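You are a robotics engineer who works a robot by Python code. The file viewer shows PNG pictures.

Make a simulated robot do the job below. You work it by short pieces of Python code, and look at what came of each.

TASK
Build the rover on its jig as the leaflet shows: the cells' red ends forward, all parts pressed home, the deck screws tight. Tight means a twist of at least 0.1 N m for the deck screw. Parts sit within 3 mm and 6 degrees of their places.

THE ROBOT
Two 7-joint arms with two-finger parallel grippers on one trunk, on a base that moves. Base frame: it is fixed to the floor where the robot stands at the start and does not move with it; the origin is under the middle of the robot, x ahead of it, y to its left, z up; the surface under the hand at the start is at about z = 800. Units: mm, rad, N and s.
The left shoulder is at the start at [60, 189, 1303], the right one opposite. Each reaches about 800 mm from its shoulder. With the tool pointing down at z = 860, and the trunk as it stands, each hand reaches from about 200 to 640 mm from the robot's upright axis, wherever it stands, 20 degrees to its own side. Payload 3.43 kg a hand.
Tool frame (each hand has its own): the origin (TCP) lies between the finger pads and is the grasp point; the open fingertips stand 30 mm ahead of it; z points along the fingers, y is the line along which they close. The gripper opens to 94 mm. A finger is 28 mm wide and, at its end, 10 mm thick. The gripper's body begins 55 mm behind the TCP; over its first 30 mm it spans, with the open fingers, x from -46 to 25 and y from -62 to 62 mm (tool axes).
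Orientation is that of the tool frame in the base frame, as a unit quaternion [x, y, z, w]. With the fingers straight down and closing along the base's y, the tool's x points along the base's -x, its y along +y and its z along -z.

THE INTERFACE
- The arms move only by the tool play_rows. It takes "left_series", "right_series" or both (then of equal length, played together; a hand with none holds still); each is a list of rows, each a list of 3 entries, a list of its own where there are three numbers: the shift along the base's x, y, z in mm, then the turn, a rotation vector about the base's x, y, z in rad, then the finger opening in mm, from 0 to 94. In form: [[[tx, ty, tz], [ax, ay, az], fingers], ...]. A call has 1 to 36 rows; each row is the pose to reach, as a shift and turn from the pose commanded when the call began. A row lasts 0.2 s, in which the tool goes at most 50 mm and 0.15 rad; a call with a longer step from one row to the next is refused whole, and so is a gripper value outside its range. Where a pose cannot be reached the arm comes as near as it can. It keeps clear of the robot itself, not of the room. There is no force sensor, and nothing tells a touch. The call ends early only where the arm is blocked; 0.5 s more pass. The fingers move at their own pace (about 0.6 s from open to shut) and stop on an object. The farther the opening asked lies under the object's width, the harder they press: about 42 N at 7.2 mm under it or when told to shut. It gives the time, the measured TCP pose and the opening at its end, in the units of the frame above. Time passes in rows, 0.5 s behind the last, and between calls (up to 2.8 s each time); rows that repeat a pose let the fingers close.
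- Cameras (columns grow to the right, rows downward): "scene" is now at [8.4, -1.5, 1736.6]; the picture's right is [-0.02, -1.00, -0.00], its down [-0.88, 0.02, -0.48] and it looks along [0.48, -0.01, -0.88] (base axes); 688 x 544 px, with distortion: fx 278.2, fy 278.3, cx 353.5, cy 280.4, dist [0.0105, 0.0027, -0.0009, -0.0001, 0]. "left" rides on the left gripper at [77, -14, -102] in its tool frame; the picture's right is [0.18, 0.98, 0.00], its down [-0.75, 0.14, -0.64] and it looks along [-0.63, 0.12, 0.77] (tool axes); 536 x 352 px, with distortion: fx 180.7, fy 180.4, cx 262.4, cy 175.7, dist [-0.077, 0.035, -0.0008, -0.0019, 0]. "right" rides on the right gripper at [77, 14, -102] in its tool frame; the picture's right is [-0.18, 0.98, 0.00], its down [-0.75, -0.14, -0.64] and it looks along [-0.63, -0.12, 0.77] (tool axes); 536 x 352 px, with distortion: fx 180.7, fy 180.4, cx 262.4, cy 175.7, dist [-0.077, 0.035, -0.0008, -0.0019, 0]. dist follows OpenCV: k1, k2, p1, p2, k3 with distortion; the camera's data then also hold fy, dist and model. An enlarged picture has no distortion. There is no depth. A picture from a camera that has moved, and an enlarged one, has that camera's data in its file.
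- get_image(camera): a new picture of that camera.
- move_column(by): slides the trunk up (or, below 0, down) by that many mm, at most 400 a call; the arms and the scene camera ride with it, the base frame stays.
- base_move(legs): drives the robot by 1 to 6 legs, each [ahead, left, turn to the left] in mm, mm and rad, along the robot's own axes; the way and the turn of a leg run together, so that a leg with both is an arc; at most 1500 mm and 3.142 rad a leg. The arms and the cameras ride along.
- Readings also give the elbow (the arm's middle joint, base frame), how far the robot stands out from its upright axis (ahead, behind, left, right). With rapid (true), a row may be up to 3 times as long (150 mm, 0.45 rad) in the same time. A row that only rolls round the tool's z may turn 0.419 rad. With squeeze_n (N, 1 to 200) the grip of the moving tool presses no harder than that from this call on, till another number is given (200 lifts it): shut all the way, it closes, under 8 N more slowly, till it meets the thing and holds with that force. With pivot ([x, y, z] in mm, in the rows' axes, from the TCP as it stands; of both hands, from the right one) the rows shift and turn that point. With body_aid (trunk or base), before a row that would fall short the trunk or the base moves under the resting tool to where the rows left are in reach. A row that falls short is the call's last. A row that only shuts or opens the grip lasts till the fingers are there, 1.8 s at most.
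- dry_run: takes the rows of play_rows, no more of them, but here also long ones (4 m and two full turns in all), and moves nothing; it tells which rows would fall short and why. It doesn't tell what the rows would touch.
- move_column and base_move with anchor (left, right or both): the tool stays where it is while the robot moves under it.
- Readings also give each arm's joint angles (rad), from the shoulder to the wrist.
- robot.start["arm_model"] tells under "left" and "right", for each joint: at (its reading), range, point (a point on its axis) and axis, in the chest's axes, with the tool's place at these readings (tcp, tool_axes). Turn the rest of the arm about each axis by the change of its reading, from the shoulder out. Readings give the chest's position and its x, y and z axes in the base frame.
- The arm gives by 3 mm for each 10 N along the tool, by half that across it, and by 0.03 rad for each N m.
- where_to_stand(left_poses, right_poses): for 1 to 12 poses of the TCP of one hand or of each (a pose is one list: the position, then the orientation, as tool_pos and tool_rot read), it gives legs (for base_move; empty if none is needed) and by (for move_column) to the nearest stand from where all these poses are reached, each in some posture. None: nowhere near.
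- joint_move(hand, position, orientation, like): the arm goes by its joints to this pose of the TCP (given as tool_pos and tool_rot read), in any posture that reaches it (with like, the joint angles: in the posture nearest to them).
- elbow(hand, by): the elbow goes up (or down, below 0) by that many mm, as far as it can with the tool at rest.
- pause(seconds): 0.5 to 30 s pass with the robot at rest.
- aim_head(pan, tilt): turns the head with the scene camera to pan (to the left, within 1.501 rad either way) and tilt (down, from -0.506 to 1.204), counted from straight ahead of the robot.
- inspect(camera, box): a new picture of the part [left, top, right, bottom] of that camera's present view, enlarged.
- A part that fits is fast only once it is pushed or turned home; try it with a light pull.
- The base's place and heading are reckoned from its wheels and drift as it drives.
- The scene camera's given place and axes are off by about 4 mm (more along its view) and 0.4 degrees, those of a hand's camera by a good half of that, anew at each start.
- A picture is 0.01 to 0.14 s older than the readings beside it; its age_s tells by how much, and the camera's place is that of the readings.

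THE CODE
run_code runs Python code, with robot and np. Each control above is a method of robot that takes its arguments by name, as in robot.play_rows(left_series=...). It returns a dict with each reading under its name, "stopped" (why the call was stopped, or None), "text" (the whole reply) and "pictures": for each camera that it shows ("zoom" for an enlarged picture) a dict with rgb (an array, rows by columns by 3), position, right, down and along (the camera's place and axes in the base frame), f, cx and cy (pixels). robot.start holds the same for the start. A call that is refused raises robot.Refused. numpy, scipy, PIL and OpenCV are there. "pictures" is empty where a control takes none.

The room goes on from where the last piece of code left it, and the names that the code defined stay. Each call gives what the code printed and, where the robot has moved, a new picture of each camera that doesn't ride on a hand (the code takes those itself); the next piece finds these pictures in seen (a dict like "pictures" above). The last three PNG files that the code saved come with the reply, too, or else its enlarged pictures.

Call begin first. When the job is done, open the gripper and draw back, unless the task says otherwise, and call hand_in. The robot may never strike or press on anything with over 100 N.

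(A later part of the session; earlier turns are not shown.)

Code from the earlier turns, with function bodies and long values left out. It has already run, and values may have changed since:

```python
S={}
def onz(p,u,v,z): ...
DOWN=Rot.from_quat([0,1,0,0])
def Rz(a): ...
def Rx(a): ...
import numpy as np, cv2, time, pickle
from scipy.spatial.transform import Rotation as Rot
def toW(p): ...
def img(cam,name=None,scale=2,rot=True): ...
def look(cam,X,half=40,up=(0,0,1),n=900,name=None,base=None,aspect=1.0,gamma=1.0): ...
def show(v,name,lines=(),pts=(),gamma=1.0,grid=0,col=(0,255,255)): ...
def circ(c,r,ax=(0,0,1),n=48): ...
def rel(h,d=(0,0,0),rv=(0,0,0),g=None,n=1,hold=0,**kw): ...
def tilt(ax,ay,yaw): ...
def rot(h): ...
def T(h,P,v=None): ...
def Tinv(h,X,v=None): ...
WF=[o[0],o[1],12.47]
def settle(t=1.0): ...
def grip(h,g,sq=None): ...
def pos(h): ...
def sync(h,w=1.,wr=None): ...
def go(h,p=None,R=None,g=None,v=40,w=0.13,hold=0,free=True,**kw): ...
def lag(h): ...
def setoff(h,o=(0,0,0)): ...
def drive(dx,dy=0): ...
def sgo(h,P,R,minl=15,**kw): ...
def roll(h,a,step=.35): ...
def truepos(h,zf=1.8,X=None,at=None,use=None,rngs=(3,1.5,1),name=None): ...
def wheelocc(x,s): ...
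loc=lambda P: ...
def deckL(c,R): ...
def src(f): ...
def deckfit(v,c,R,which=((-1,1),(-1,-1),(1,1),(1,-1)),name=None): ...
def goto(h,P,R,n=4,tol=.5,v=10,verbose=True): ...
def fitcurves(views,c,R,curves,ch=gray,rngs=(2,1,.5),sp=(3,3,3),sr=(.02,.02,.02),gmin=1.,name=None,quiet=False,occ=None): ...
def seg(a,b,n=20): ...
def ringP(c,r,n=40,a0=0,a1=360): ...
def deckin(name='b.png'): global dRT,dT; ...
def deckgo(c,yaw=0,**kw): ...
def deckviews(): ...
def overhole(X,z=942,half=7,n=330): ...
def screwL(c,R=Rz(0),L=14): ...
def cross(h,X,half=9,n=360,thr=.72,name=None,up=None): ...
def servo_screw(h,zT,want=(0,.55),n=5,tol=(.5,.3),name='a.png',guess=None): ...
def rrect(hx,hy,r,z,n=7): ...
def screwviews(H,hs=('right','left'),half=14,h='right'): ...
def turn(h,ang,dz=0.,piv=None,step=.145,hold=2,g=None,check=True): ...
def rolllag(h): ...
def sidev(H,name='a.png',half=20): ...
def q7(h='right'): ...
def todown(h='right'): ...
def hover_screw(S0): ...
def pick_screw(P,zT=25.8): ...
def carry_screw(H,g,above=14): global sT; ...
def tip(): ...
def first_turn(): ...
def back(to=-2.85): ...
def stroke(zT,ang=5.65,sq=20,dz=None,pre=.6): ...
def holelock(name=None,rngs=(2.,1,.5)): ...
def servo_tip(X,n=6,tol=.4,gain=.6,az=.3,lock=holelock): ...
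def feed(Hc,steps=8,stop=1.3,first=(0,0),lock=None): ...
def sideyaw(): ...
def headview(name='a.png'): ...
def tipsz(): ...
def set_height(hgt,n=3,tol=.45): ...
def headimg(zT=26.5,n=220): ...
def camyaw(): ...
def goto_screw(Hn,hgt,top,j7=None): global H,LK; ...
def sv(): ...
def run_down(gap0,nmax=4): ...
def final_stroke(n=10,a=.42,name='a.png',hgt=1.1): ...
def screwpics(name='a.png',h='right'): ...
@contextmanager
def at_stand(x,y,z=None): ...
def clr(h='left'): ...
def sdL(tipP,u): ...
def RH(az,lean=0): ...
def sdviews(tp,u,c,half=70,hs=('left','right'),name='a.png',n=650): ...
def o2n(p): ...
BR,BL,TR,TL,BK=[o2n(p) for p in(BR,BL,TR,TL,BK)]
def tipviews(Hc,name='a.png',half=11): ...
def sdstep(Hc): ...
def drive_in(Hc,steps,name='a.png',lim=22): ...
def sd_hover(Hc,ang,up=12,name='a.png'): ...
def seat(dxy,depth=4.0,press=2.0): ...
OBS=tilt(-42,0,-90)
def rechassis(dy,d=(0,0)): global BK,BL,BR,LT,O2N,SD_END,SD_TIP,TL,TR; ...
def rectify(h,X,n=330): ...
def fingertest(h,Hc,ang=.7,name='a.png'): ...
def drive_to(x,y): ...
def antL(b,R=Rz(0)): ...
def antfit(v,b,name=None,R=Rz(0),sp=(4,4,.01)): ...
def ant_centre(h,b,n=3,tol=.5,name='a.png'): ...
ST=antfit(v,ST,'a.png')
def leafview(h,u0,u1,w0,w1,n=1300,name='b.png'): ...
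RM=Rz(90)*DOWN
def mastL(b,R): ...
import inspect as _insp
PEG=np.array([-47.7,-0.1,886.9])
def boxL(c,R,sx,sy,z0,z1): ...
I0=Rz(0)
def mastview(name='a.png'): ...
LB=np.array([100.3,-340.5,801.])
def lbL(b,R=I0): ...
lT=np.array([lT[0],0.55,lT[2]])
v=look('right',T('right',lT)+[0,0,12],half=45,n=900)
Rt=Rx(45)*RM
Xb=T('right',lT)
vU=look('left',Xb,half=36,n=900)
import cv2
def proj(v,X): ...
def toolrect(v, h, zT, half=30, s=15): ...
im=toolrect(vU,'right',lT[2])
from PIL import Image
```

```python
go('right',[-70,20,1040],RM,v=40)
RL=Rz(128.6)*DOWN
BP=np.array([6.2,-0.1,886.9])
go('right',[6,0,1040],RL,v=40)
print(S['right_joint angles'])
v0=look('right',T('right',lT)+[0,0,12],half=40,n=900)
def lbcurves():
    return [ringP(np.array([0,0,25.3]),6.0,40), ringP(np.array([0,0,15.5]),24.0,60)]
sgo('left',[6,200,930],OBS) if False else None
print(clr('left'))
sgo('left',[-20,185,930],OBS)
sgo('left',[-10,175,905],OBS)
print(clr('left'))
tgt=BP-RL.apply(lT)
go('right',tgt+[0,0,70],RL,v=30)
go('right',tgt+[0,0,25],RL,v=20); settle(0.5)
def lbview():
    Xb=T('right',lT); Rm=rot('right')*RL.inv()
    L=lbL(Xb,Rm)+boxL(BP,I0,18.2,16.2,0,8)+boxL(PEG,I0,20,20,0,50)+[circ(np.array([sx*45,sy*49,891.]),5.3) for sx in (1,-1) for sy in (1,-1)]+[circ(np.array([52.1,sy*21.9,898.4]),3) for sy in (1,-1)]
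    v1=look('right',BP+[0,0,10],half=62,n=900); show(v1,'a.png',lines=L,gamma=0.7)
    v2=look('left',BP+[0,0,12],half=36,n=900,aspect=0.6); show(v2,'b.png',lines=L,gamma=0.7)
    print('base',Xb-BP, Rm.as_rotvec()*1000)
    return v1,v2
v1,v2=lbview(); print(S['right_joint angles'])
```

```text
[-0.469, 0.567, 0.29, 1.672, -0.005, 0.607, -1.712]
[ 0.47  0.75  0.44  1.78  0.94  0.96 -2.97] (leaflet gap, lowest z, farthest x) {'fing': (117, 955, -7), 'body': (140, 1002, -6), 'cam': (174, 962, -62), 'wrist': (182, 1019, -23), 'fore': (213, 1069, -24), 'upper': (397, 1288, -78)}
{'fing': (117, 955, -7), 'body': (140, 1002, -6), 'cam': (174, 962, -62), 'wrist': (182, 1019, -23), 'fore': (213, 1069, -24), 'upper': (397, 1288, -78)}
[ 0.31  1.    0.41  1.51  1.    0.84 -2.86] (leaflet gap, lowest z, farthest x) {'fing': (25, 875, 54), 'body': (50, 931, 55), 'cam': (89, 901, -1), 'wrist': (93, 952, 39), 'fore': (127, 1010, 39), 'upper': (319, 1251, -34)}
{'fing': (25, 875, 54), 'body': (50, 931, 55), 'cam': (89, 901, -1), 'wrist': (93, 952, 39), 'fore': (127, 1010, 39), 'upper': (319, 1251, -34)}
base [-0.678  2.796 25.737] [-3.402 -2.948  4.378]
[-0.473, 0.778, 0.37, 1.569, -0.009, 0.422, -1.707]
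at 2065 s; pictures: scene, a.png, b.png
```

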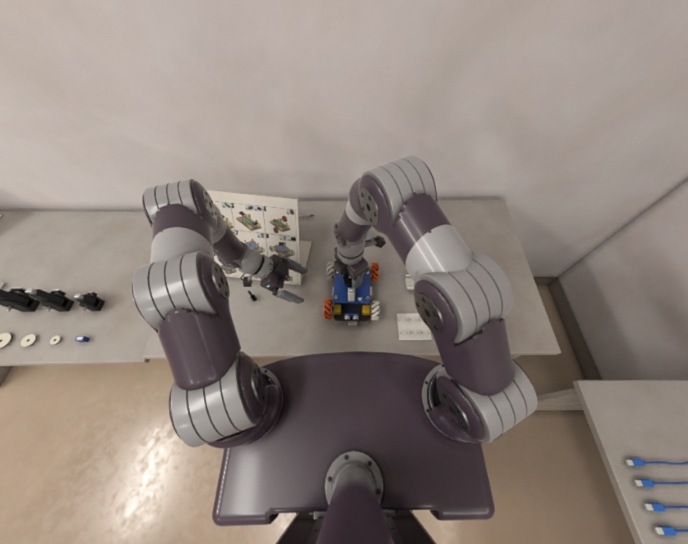

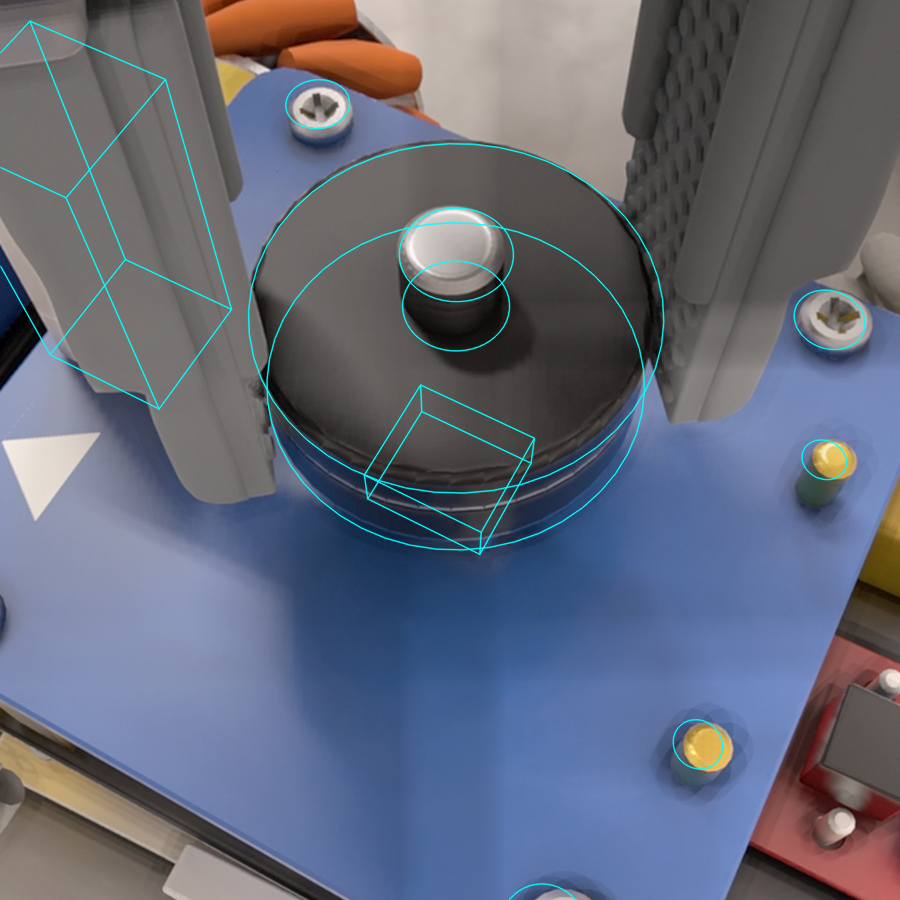

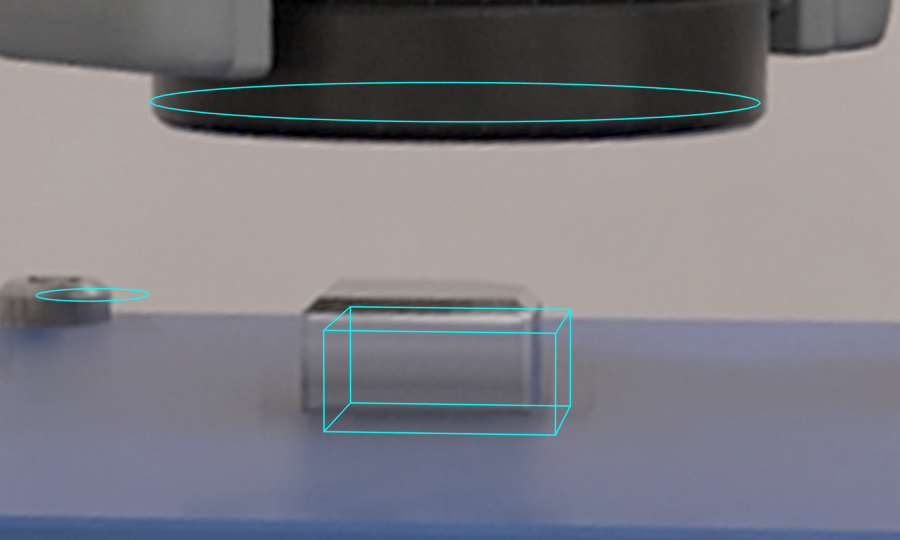

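```python
rel('right',[2.6,-3.0,-11.5],n=4,hold=2)
v1,v2=lbview()
```

```text
base [ 2.451 -2.105 13.67 ] [-3.853 -2.035  4.433]
at 2067 s; pictures: scene, a.png, b.png
```

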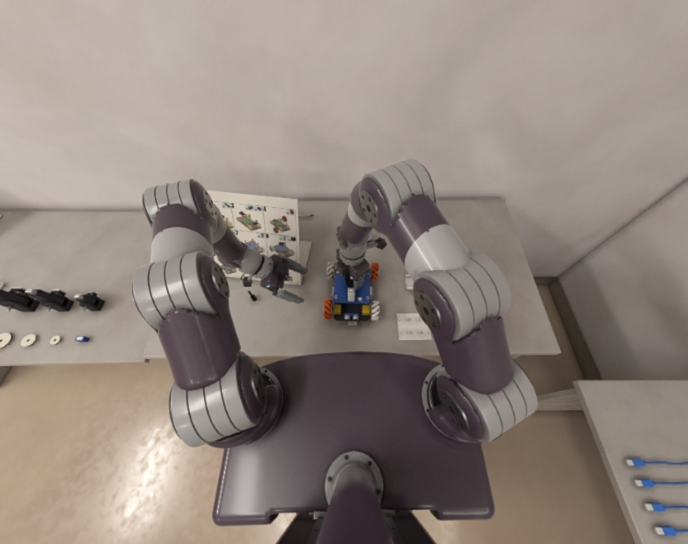

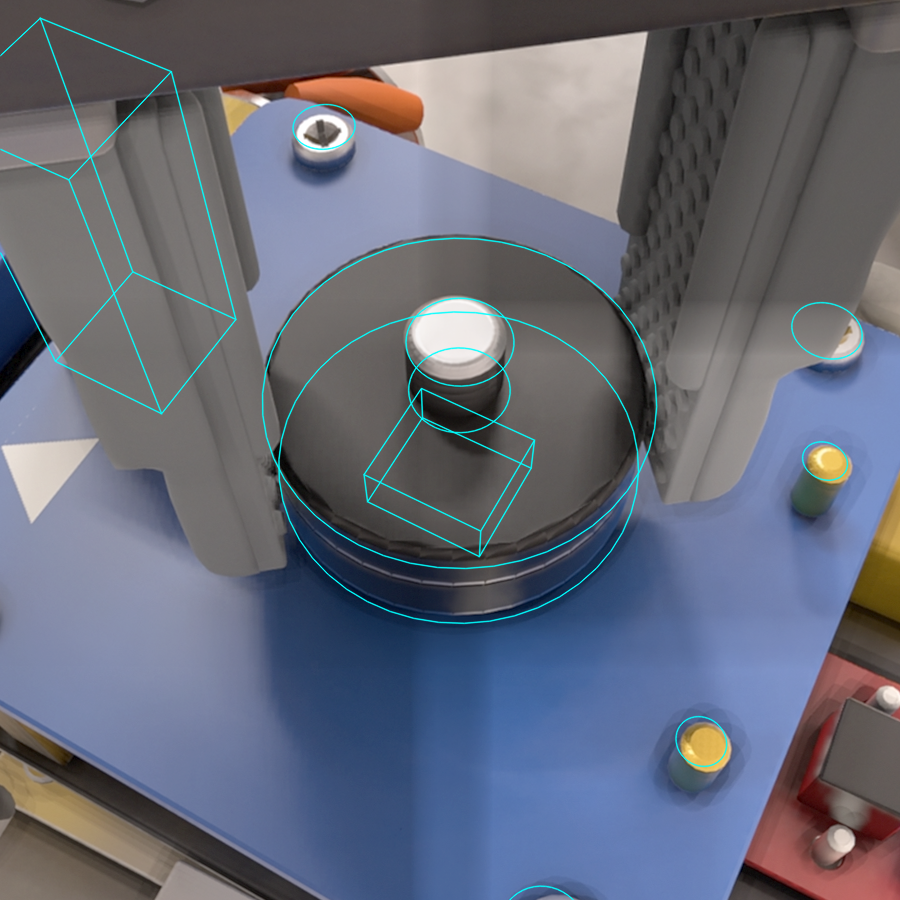

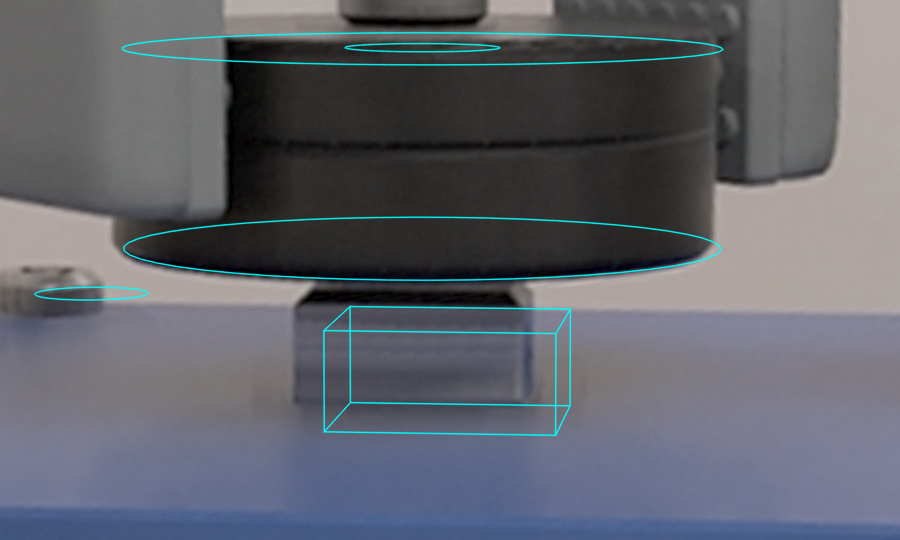

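```python
rel('right',[-0.5,-0.2,-2.5],n=2,hold=1); print(T('right',lT)-BP,lag('right'))
for k in range(4):
    rel('right',[0,0,-2.3],n=1,hold=1); l=lag('right'); print(T('right',lT)-BP,l)
    if l[2]>3.0: break
v1,v2=lbview()
```

```text
[ 0.088 -2.58  11.354] [-1.996  0.794  0.349]
[ 1.129 -2.709  9.417] [-0.913  0.659  0.712]
[ 1.477 -1.671  9.006] [-0.611  1.625  2.603]
[ 1.99  -1.257  5.226] [-0.134  2.064  1.123]
[ 1.545 -1.4    2.461] [-0.585  1.917  0.658]
base [ 1.545 -1.4    2.461] [-3.581 -0.781  4.631]
at 2069 s; pictures: scene, a.png, b.png
```

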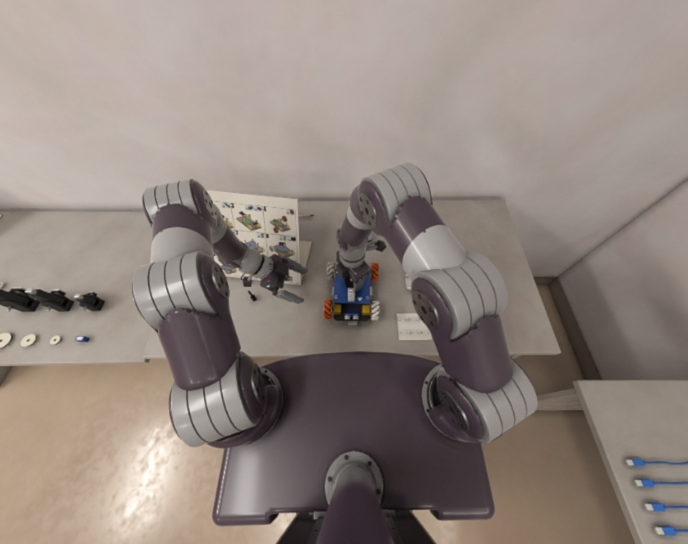

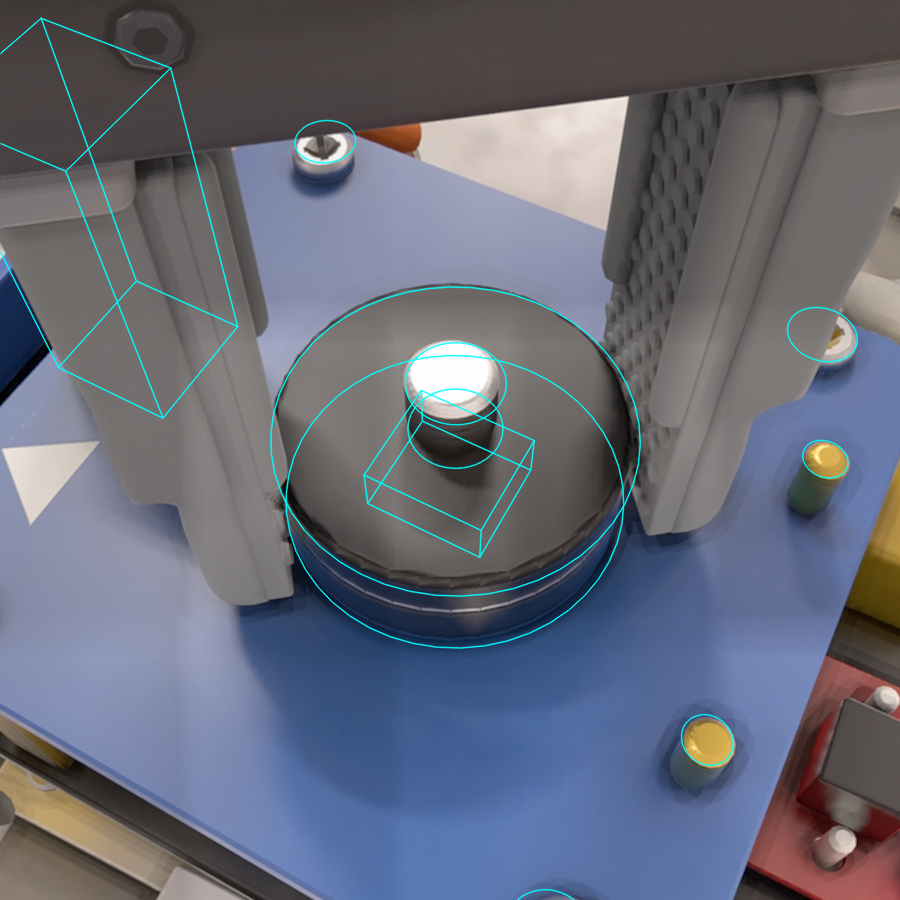

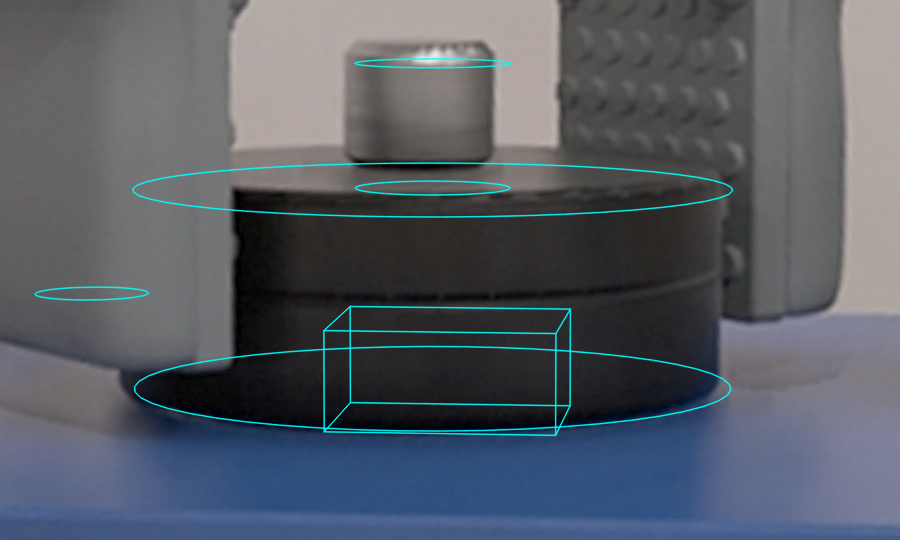

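```python
rel('right',[-0.3,1.2,-1.6],n=1,hold=1); print(T('right',lT)-BP,lag('right'))
for k in range(6):
    rel('right',[0,0,-1.6],n=1,hold=1); l=lag('right'); print(T('right',lT)-BP,l)
    if l[2]>7.3: break
vp=look('left',BP+[0,0,0],half=45,n=800,aspect=0.6); show(vp,'a.png',gamma=0.7)
rel('right',[0,0,l[2]-0.8],n=3,hold=1); print(T('right',lT)-BP,lag('right'))
va=look('left',BP+[0,0,0],half=45,n=800,aspect=0.6); show(va,'b.png',gamma=0.7)
for k in range(3):
    rel('right',[0,0,1.2],n=1,hold=1); print(T('right',lT)-BP,lag('right'))
vb=look('left',BP+[0,0,0],half=45,n=800,aspect=0.6); show(vb,'c.png',gamma=0.7)
```

```text
[ 2.467 -1.022  3.646] [0.58  1.081 3.443]
[ 2.245 -1.084  3.757] [0.35  1.02  5.154]
[ 1.981 -2.398  3.208] [ 0.108 -0.308  6.205]
[ 1.731 -1.596  3.416] [-0.108  0.522  8.013]
[ 1.294 -2.724  1.314] [-0.564 -0.643 -1.301]
[ 1.187 -1.946  1.966] [-0.722  0.1   -1.848]
[ 2.176 -1.834  2.952] [ 0.227  0.106 -2.059]
[ 1.693 -1.23   2.918] [-0.31   0.799 -3.296]
at 2074 s; pictures: scene, a.png, b.png, c.png
```

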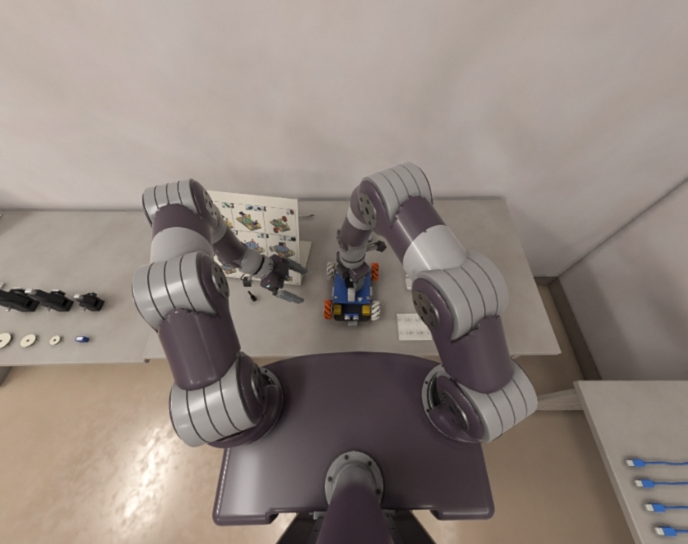

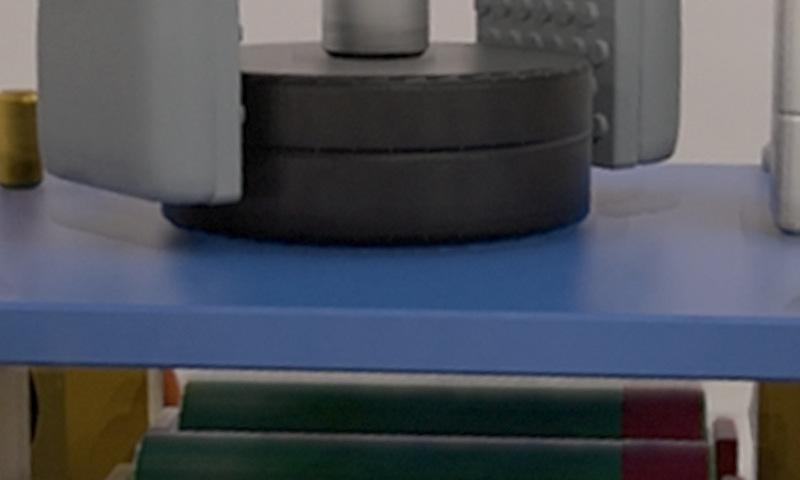

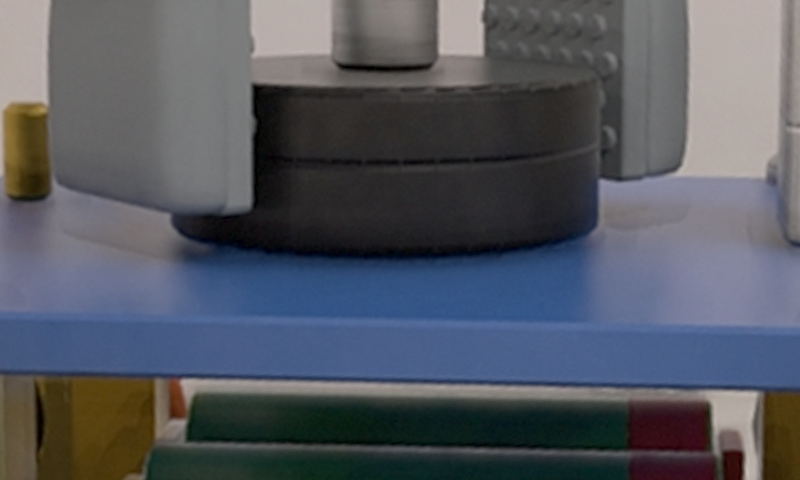

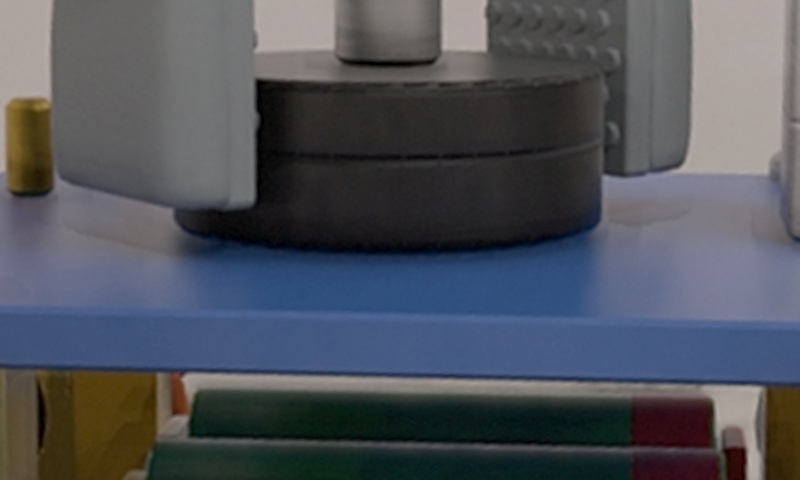

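```python
rel('right',[0,0,-2.8],n=2,hold=1); print(T('right',lT)-BP,lag('right'))
print(o2n([0,0,0]),o2n([100,0,0]))
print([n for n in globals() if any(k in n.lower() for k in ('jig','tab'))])
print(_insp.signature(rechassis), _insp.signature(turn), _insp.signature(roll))
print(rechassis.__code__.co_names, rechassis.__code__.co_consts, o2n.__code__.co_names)
v=look('scene',np.array([0,0,830.]),half=150,n=900,up=(1,0,0)); show(v,'a.png',gamma=0.7)
v=look('left',np.array([0,60,830.]),half=110,n=1000,aspect=0.6); show(v,'b.png',gamma=0.7)
```

```text
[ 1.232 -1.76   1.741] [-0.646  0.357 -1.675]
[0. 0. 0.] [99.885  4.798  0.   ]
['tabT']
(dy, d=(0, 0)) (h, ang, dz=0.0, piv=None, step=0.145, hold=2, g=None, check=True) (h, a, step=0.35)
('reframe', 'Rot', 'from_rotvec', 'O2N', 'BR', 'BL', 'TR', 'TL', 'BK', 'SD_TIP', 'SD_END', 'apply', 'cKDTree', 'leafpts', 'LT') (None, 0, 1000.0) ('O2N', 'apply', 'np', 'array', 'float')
at 2074 s; pictures: scene, a.png, b.png
```

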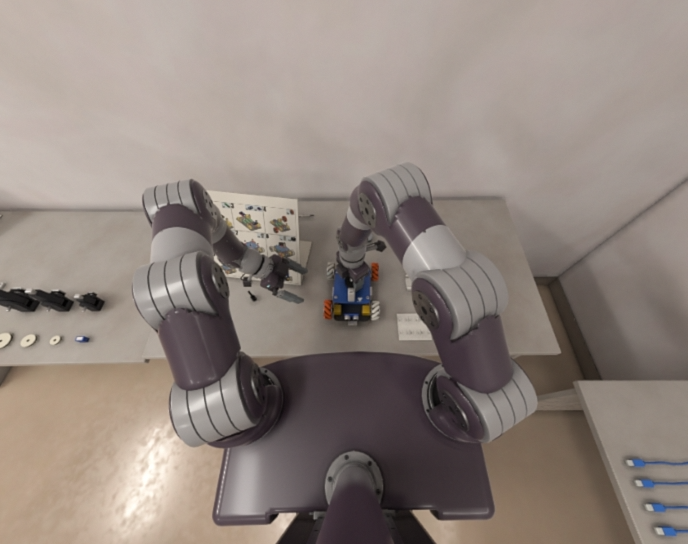

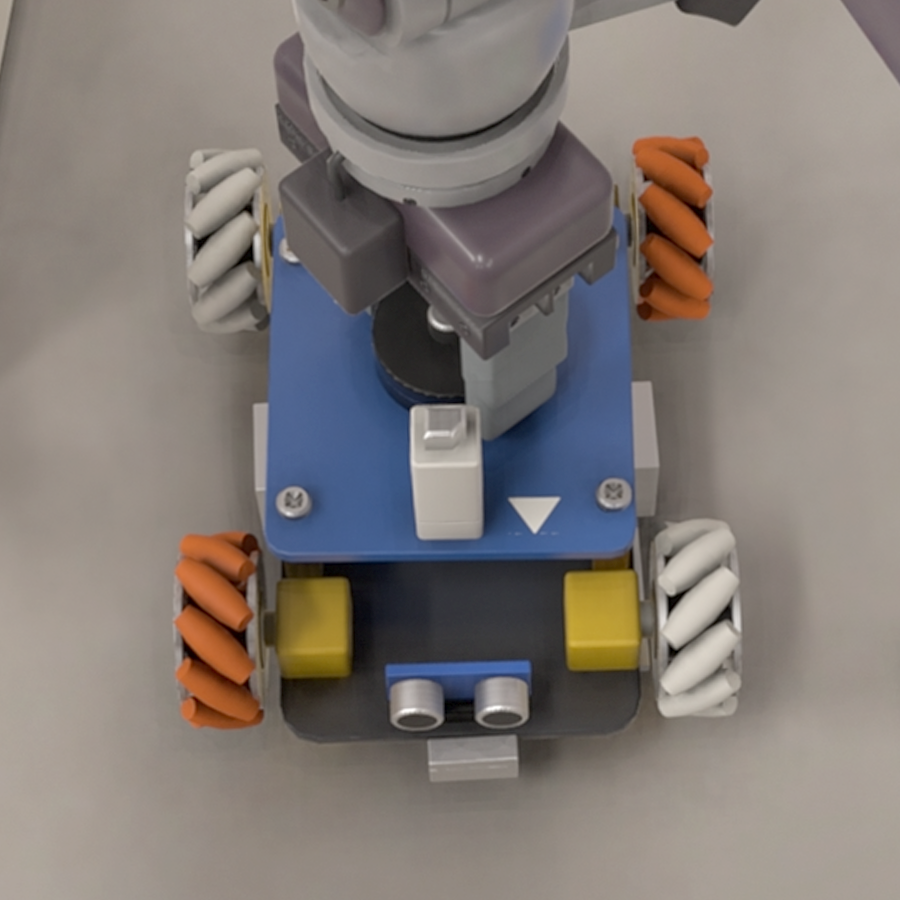

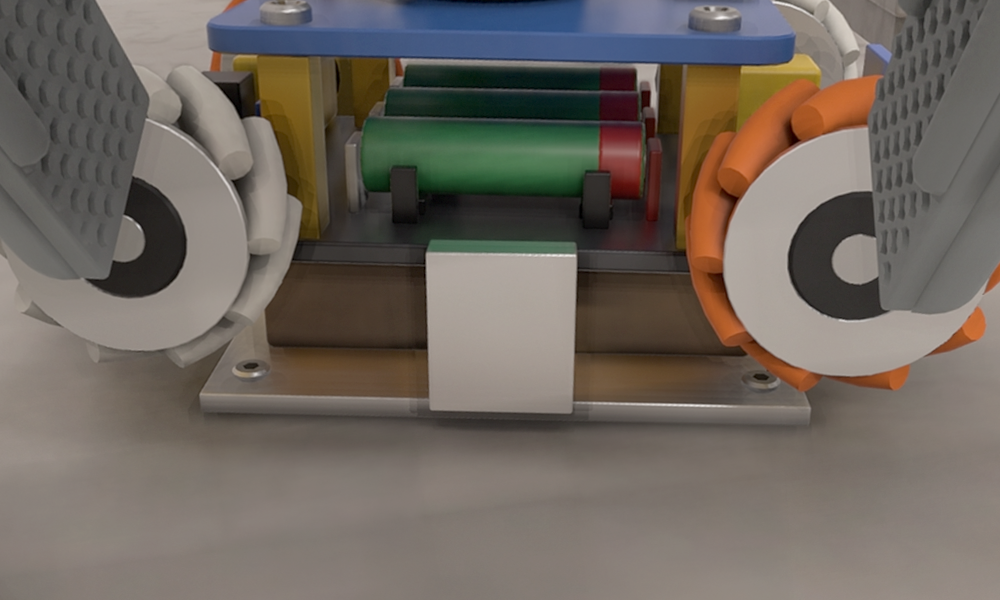

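```python
def yawnow(): return (rot('right')*RL.inv()).as_rotvec()[2]*1000
y0=yawnow(); p0=pos('right').copy(); print(y0,p0,lag('right'))
for k in range(3):
    rel('right',[0,0,0],rv=[0,0,0.017],n=2,hold=2); print(yawnow()-y0,pos('right')-p0,lag('right'),rolllag('right'))
v=look('scene',np.array([0,0,830.]),half=150,n=900,up=(1,0,0)); show(v,'a.png',gamma=0.7)
v=look('left',np.array([0,60,830.]),half=110,n=1000,aspect=0.6); show(v,'b.png',gamma=0.7)
```

```text
5.425746902510387 [  7.372  -0.883 921.39 ] [-0.646  0.357 -1.675]
15.072936981824558 [-0.248  0.273 -0.019] [-0.894  0.63  -1.695] [-3.367 -2.225  3.499]
28.07297886310055 [-0.455  0.615 -0.019] [-1.1    0.972 -1.694] [-3.404 -2.244 -0.501]
41.992697687660765 [-1.381 -0.83   0.21 ] [-2.026 -0.473 -1.465] [-4.49  -0.779 -3.581]
at 2077 s; pictures: scene, a.png, b.png
```

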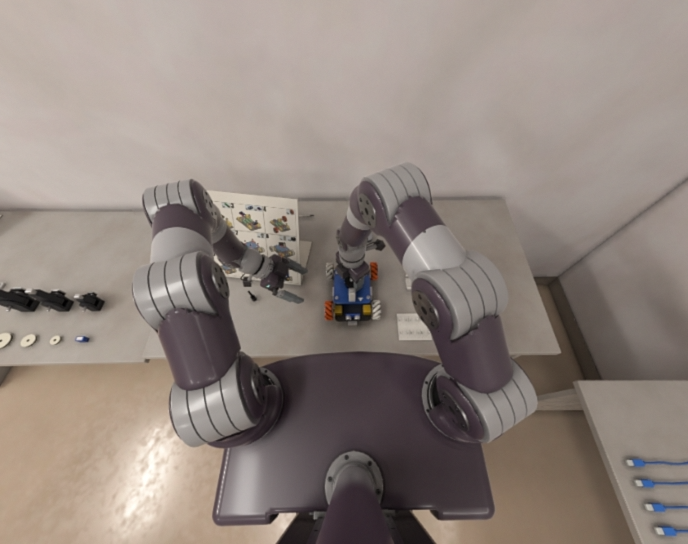

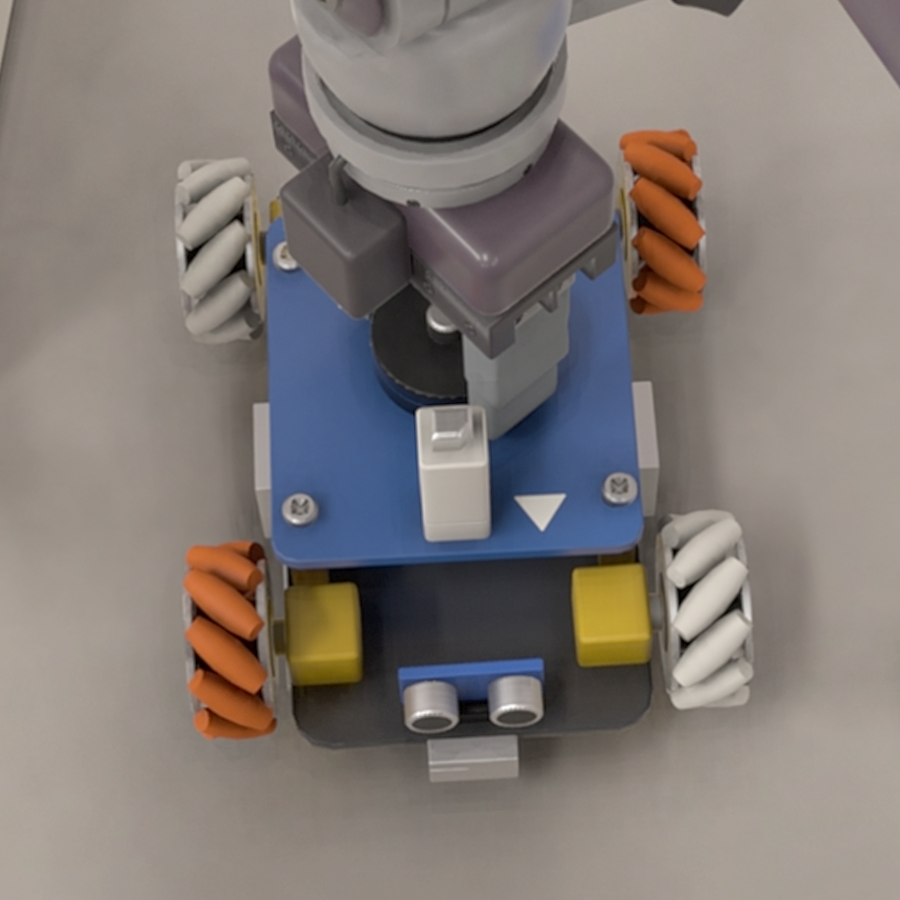

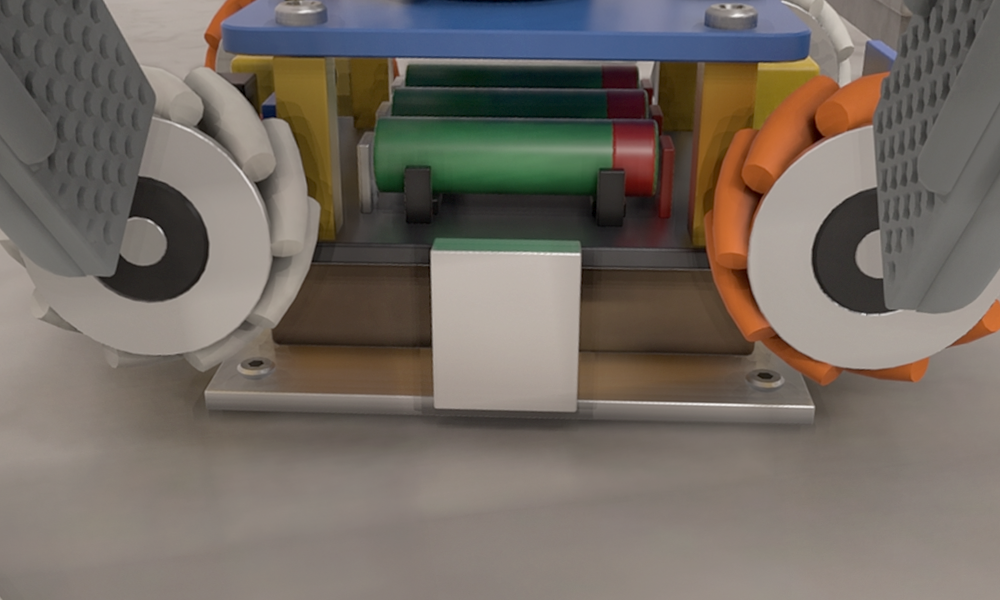

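```python
rel('right',[-0.8,0,-2.0],rv=[0,0,-0.004],n=2,hold=2); print(yawnow()-y0,lag('right'))
grip('right',56)
go('right',pos('right')+[0,0,25],rot('right'),v=20)
go('right',pos('right')+[10,0,75],rot('right'),v=30)
rechassis(43)
sync('right'); sync('left')
go('right',[30,-10,1030],DOWN,g=94,v=40); settle(0.5)
HELD={}
r=truepos('right',X=(0,0,880),rngs=(6,3,1.5,1),zf=2.2); print(r)
v=look('right',np.array([0,0,887.]),half=80,n=900)
DL=lambda: lbL(BP)+boxL(PEG,I0,20,20,0,50)+[circ(np.array([sx*45,sy*49,891.]),5.3) for sx in (1,-1) for sy in (1,-1)]+[circ(np.array([52.1,sy*21.9,898.4]),3) for sy in (1,-1)]+boxL(np.array([0,0,886.9]),I0,123.2,113.2,0,0)[:1]
show(v,'a.png',lines=DL(),gamma=0.8)
```

```text
45.062421577645424 [0.606 1.859 2.712]
grip right 56 -> 55.8
[  31.272  -10.865 1027.58 ]
at 2086 s; pictures: scene, a.png
```

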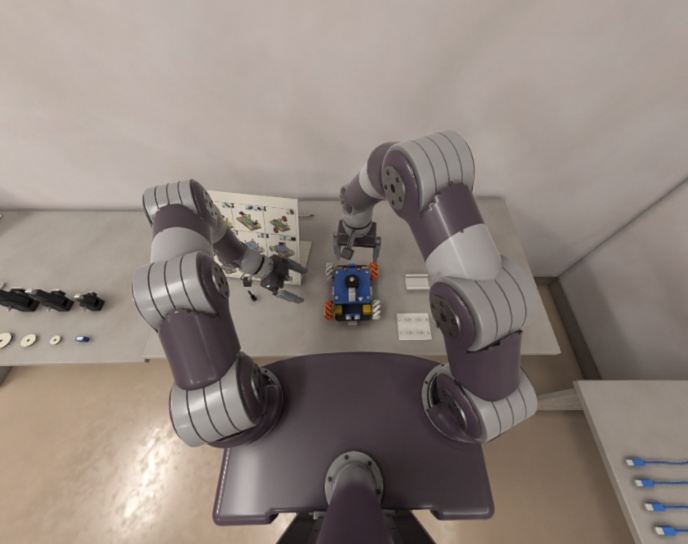

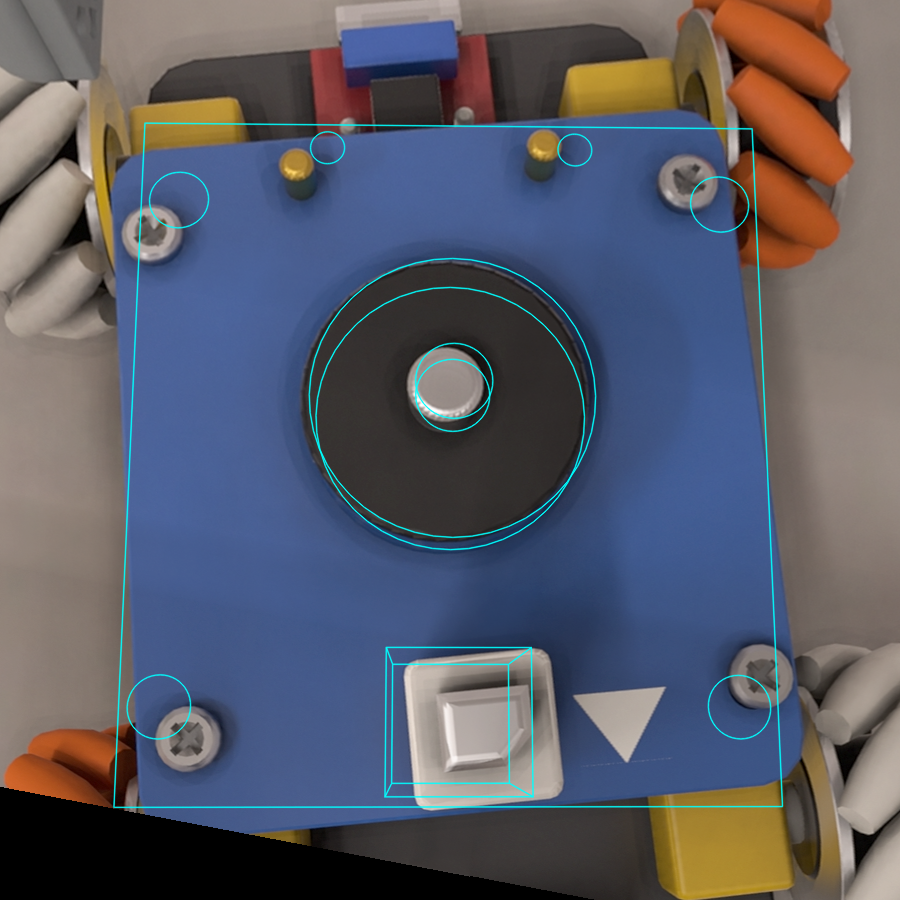

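```python
def fit2d(M,P):
    M=np.array(M,float)[:,:2];P=np.array(P,float)[:,:2]
    m=M-M.mean(0);p=P-P.mean(0)
    a=np.arctan2((m[:,0]*p[:,1]-m[:,1]*p[:,0]).sum(),(m*p).sum())
    s=np.sqrt((p*p).sum()/(m*m).sum())
    R=np.array([[np.cos(a),-np.sin(a)],[np.sin(a),np.cos(a)]])
    t=P.mean(0)-R@M.mean(0)
    return a*1000,t,s,P-(M@R.T+t)
P=[onz(v,*p,891) for p in [(152,232),(688,181),(188,738),(761,675)]]
print(fit2d([(45,49),(45,-49),(-45,49),(-45,-49)],P))
a=fit2d([(45,49),(45,-49),(-45,49),(-45,-49)],P)[0]
rechassis(-a); sync('right'); sync('left')
go('right',[30,-10,1030],DOWN,g=94,v=40); settle(0.5)
v=look('right',np.array([0,0,887.]),half=80,n=900); show(v,'a.png',lines=DL(),gamma=0.8)
print(o2n([100,0,0]),ST,BR,BL)
```

```text
(np.float64(107.89322740198054), array([-0.446,  0.236]), np.float64(0.9948610545017084), array([[-0.236, -0.28 ],
       [-0.194,  0.178],
       [ 0.241, -0.248],
       [ 0.188,  0.351]]))
[99.986 -1.689  0.   ] [-24.847 334.203 803.892] [ 46.13  178.084 802.   ] [110.566 595.247 802.   ]
at 2087 s; pictures: scene, a.png
```

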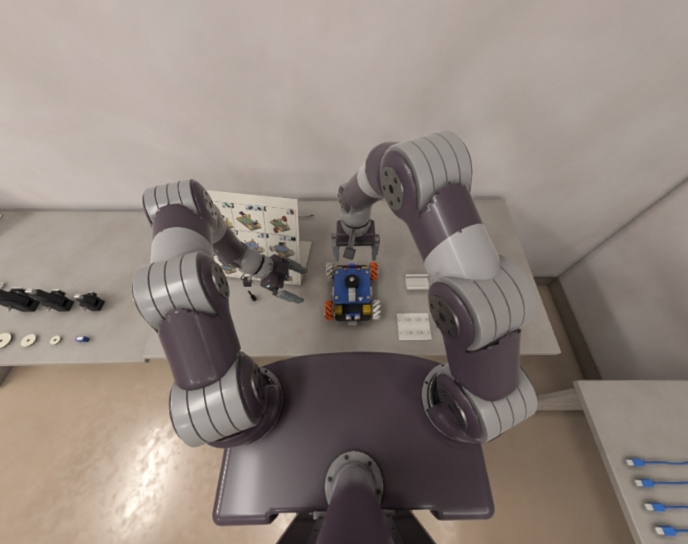

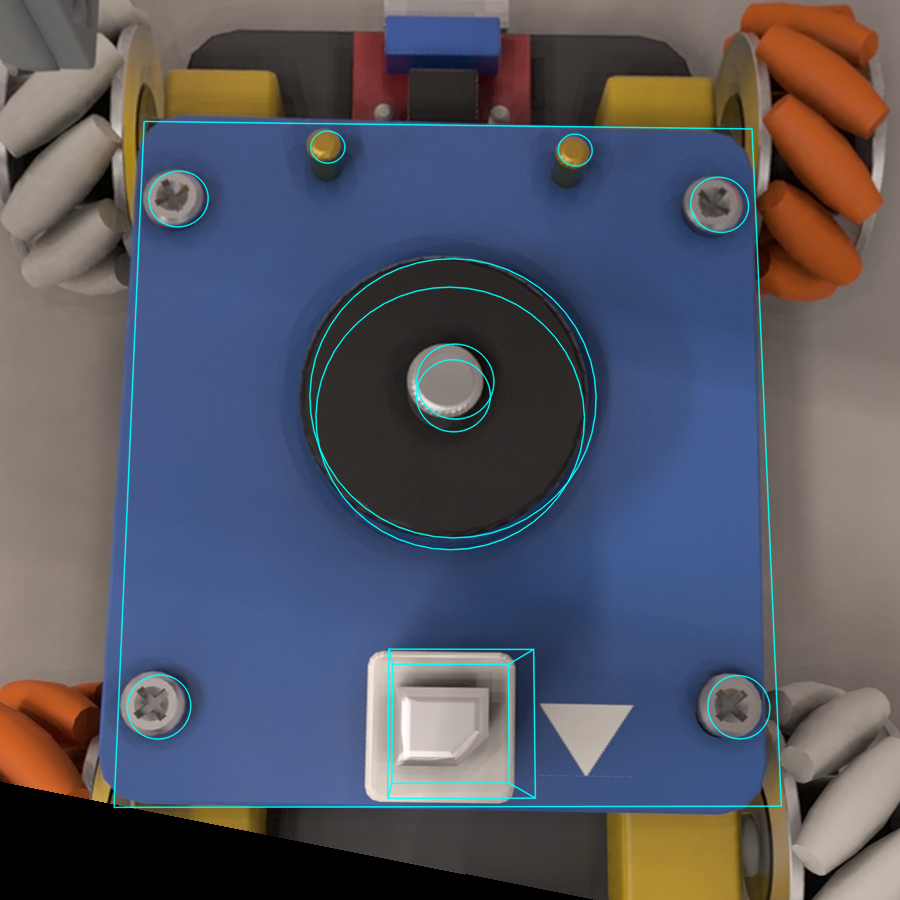

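```python
Rc=Rot.from_rotvec([0,0,-0.065])
ST=Rc.apply(ST); CB=Rc.apply([-76,-304,801.]); LH=Rc.apply([244,-48,801.]); A1=Rc.apply([-170,417,801.])
print(ST,CB,LH,A1,S['chest position'])
go('right',[-20,-200,1030],DOWN,v=45)
go('right',[CB[0]+15,CB[1],940],DOWN,v=45); settle(0.5)
print(S['right_joint angles'],S['chest position'])
v=img('right','r.png')
vA=look('right',CB+[0,0,12],half=40,n=900); show(vA,'a.png',gamma=0.5)
```

```text
[ -3.087 335.111 803.892] [ -95.586 -298.422  801.   ] [240.367 -63.747 801.   ] [-142.555  427.162  801.   ] [75.2, -119.7, 1238.4]
[0.38, 0.543, 0.609, 1.885, -0.01, 0.103, -0.37] [76.2, -121.5, 1243.5]
at 2090 s; pictures: scene, r.png, a.png
```

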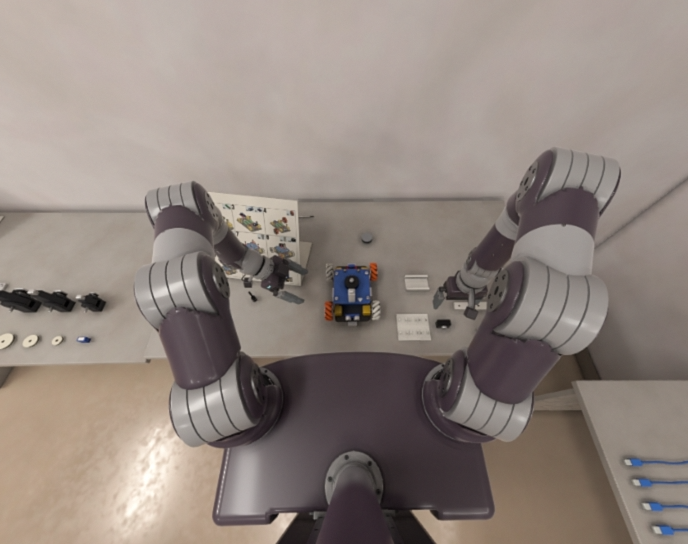

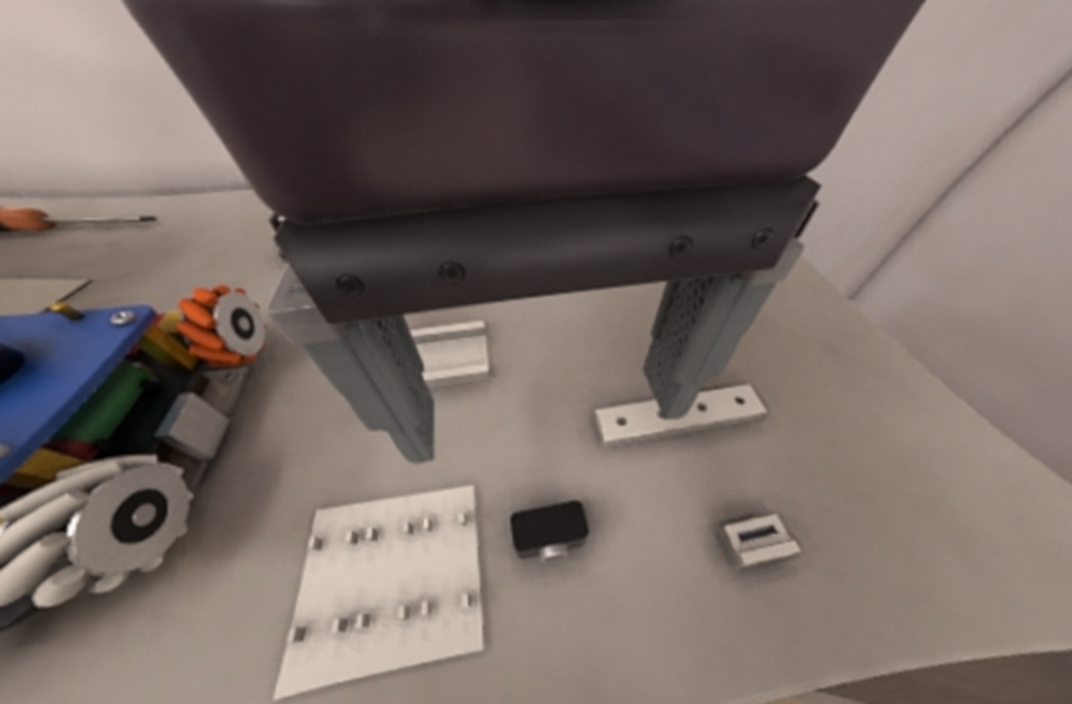

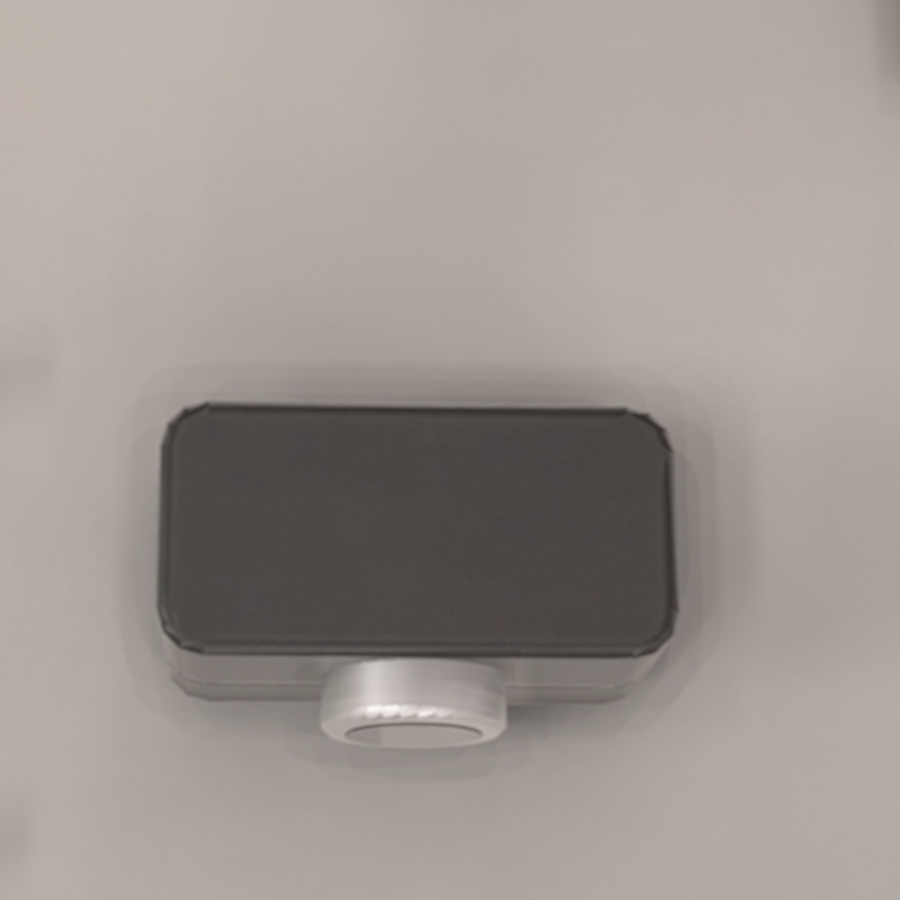

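```python
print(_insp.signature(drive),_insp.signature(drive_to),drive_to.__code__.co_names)
sgo('left',[-30,185,940],OBS)
go('right',[CB[0]+60,CB[1],960],DOWN,v=45)
def chestW():
    c=np.array(S['chest position'],float)
    return c
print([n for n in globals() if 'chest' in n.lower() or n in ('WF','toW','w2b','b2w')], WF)
```

```text
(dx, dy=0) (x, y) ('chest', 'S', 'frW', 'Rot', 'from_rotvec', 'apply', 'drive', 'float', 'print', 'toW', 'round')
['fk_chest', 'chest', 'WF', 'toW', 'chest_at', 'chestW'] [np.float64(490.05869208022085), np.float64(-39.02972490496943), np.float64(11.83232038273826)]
at 2092 s; pictures: scene
```

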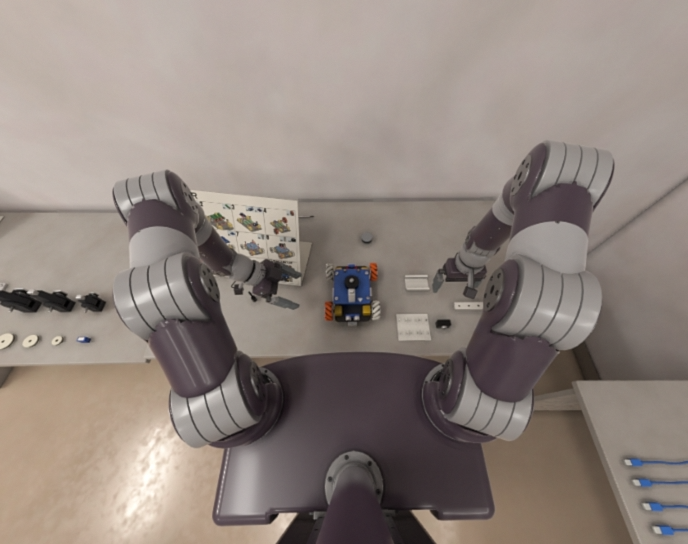

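```python
c=toW(np.array(S['chest position'],float)); print(c)
drive_to(c[0]-85,c[1])
settle(0.5); setoff('left'); setoff('right'); sync('left'); sync('right')
print(pos('left'),pos('right'))
go('right',[CB[0]+5,CB[1],930],DOWN,v=40); settle(0.5)
vA=look('right',CB+[-5,2,12],half=40,n=900); show(vA,'a.png',gamma=0.5)
go('right',[CB[0]-45,CB[1],885],DOWN,v=40); settle(0.5)
vB=look('right',CB+[-5,2,12],half=40,n=900); show(vB,'b.png',gamma=0.5)
print(S['right_joint angles'])
```

```text
[-421.759    4.2   1243.5  ]
None [-12.3, -135.9, 0.201]
[-509.    5. 1244.]
[-115.906  185.024  940.011] [-123.787 -299.264  960.907]
[0.347, 0.757, 0.609, 1.691, 0.003, 0.082, -0.36]
at 2099 s; pictures: scene, a.png, b.png
```

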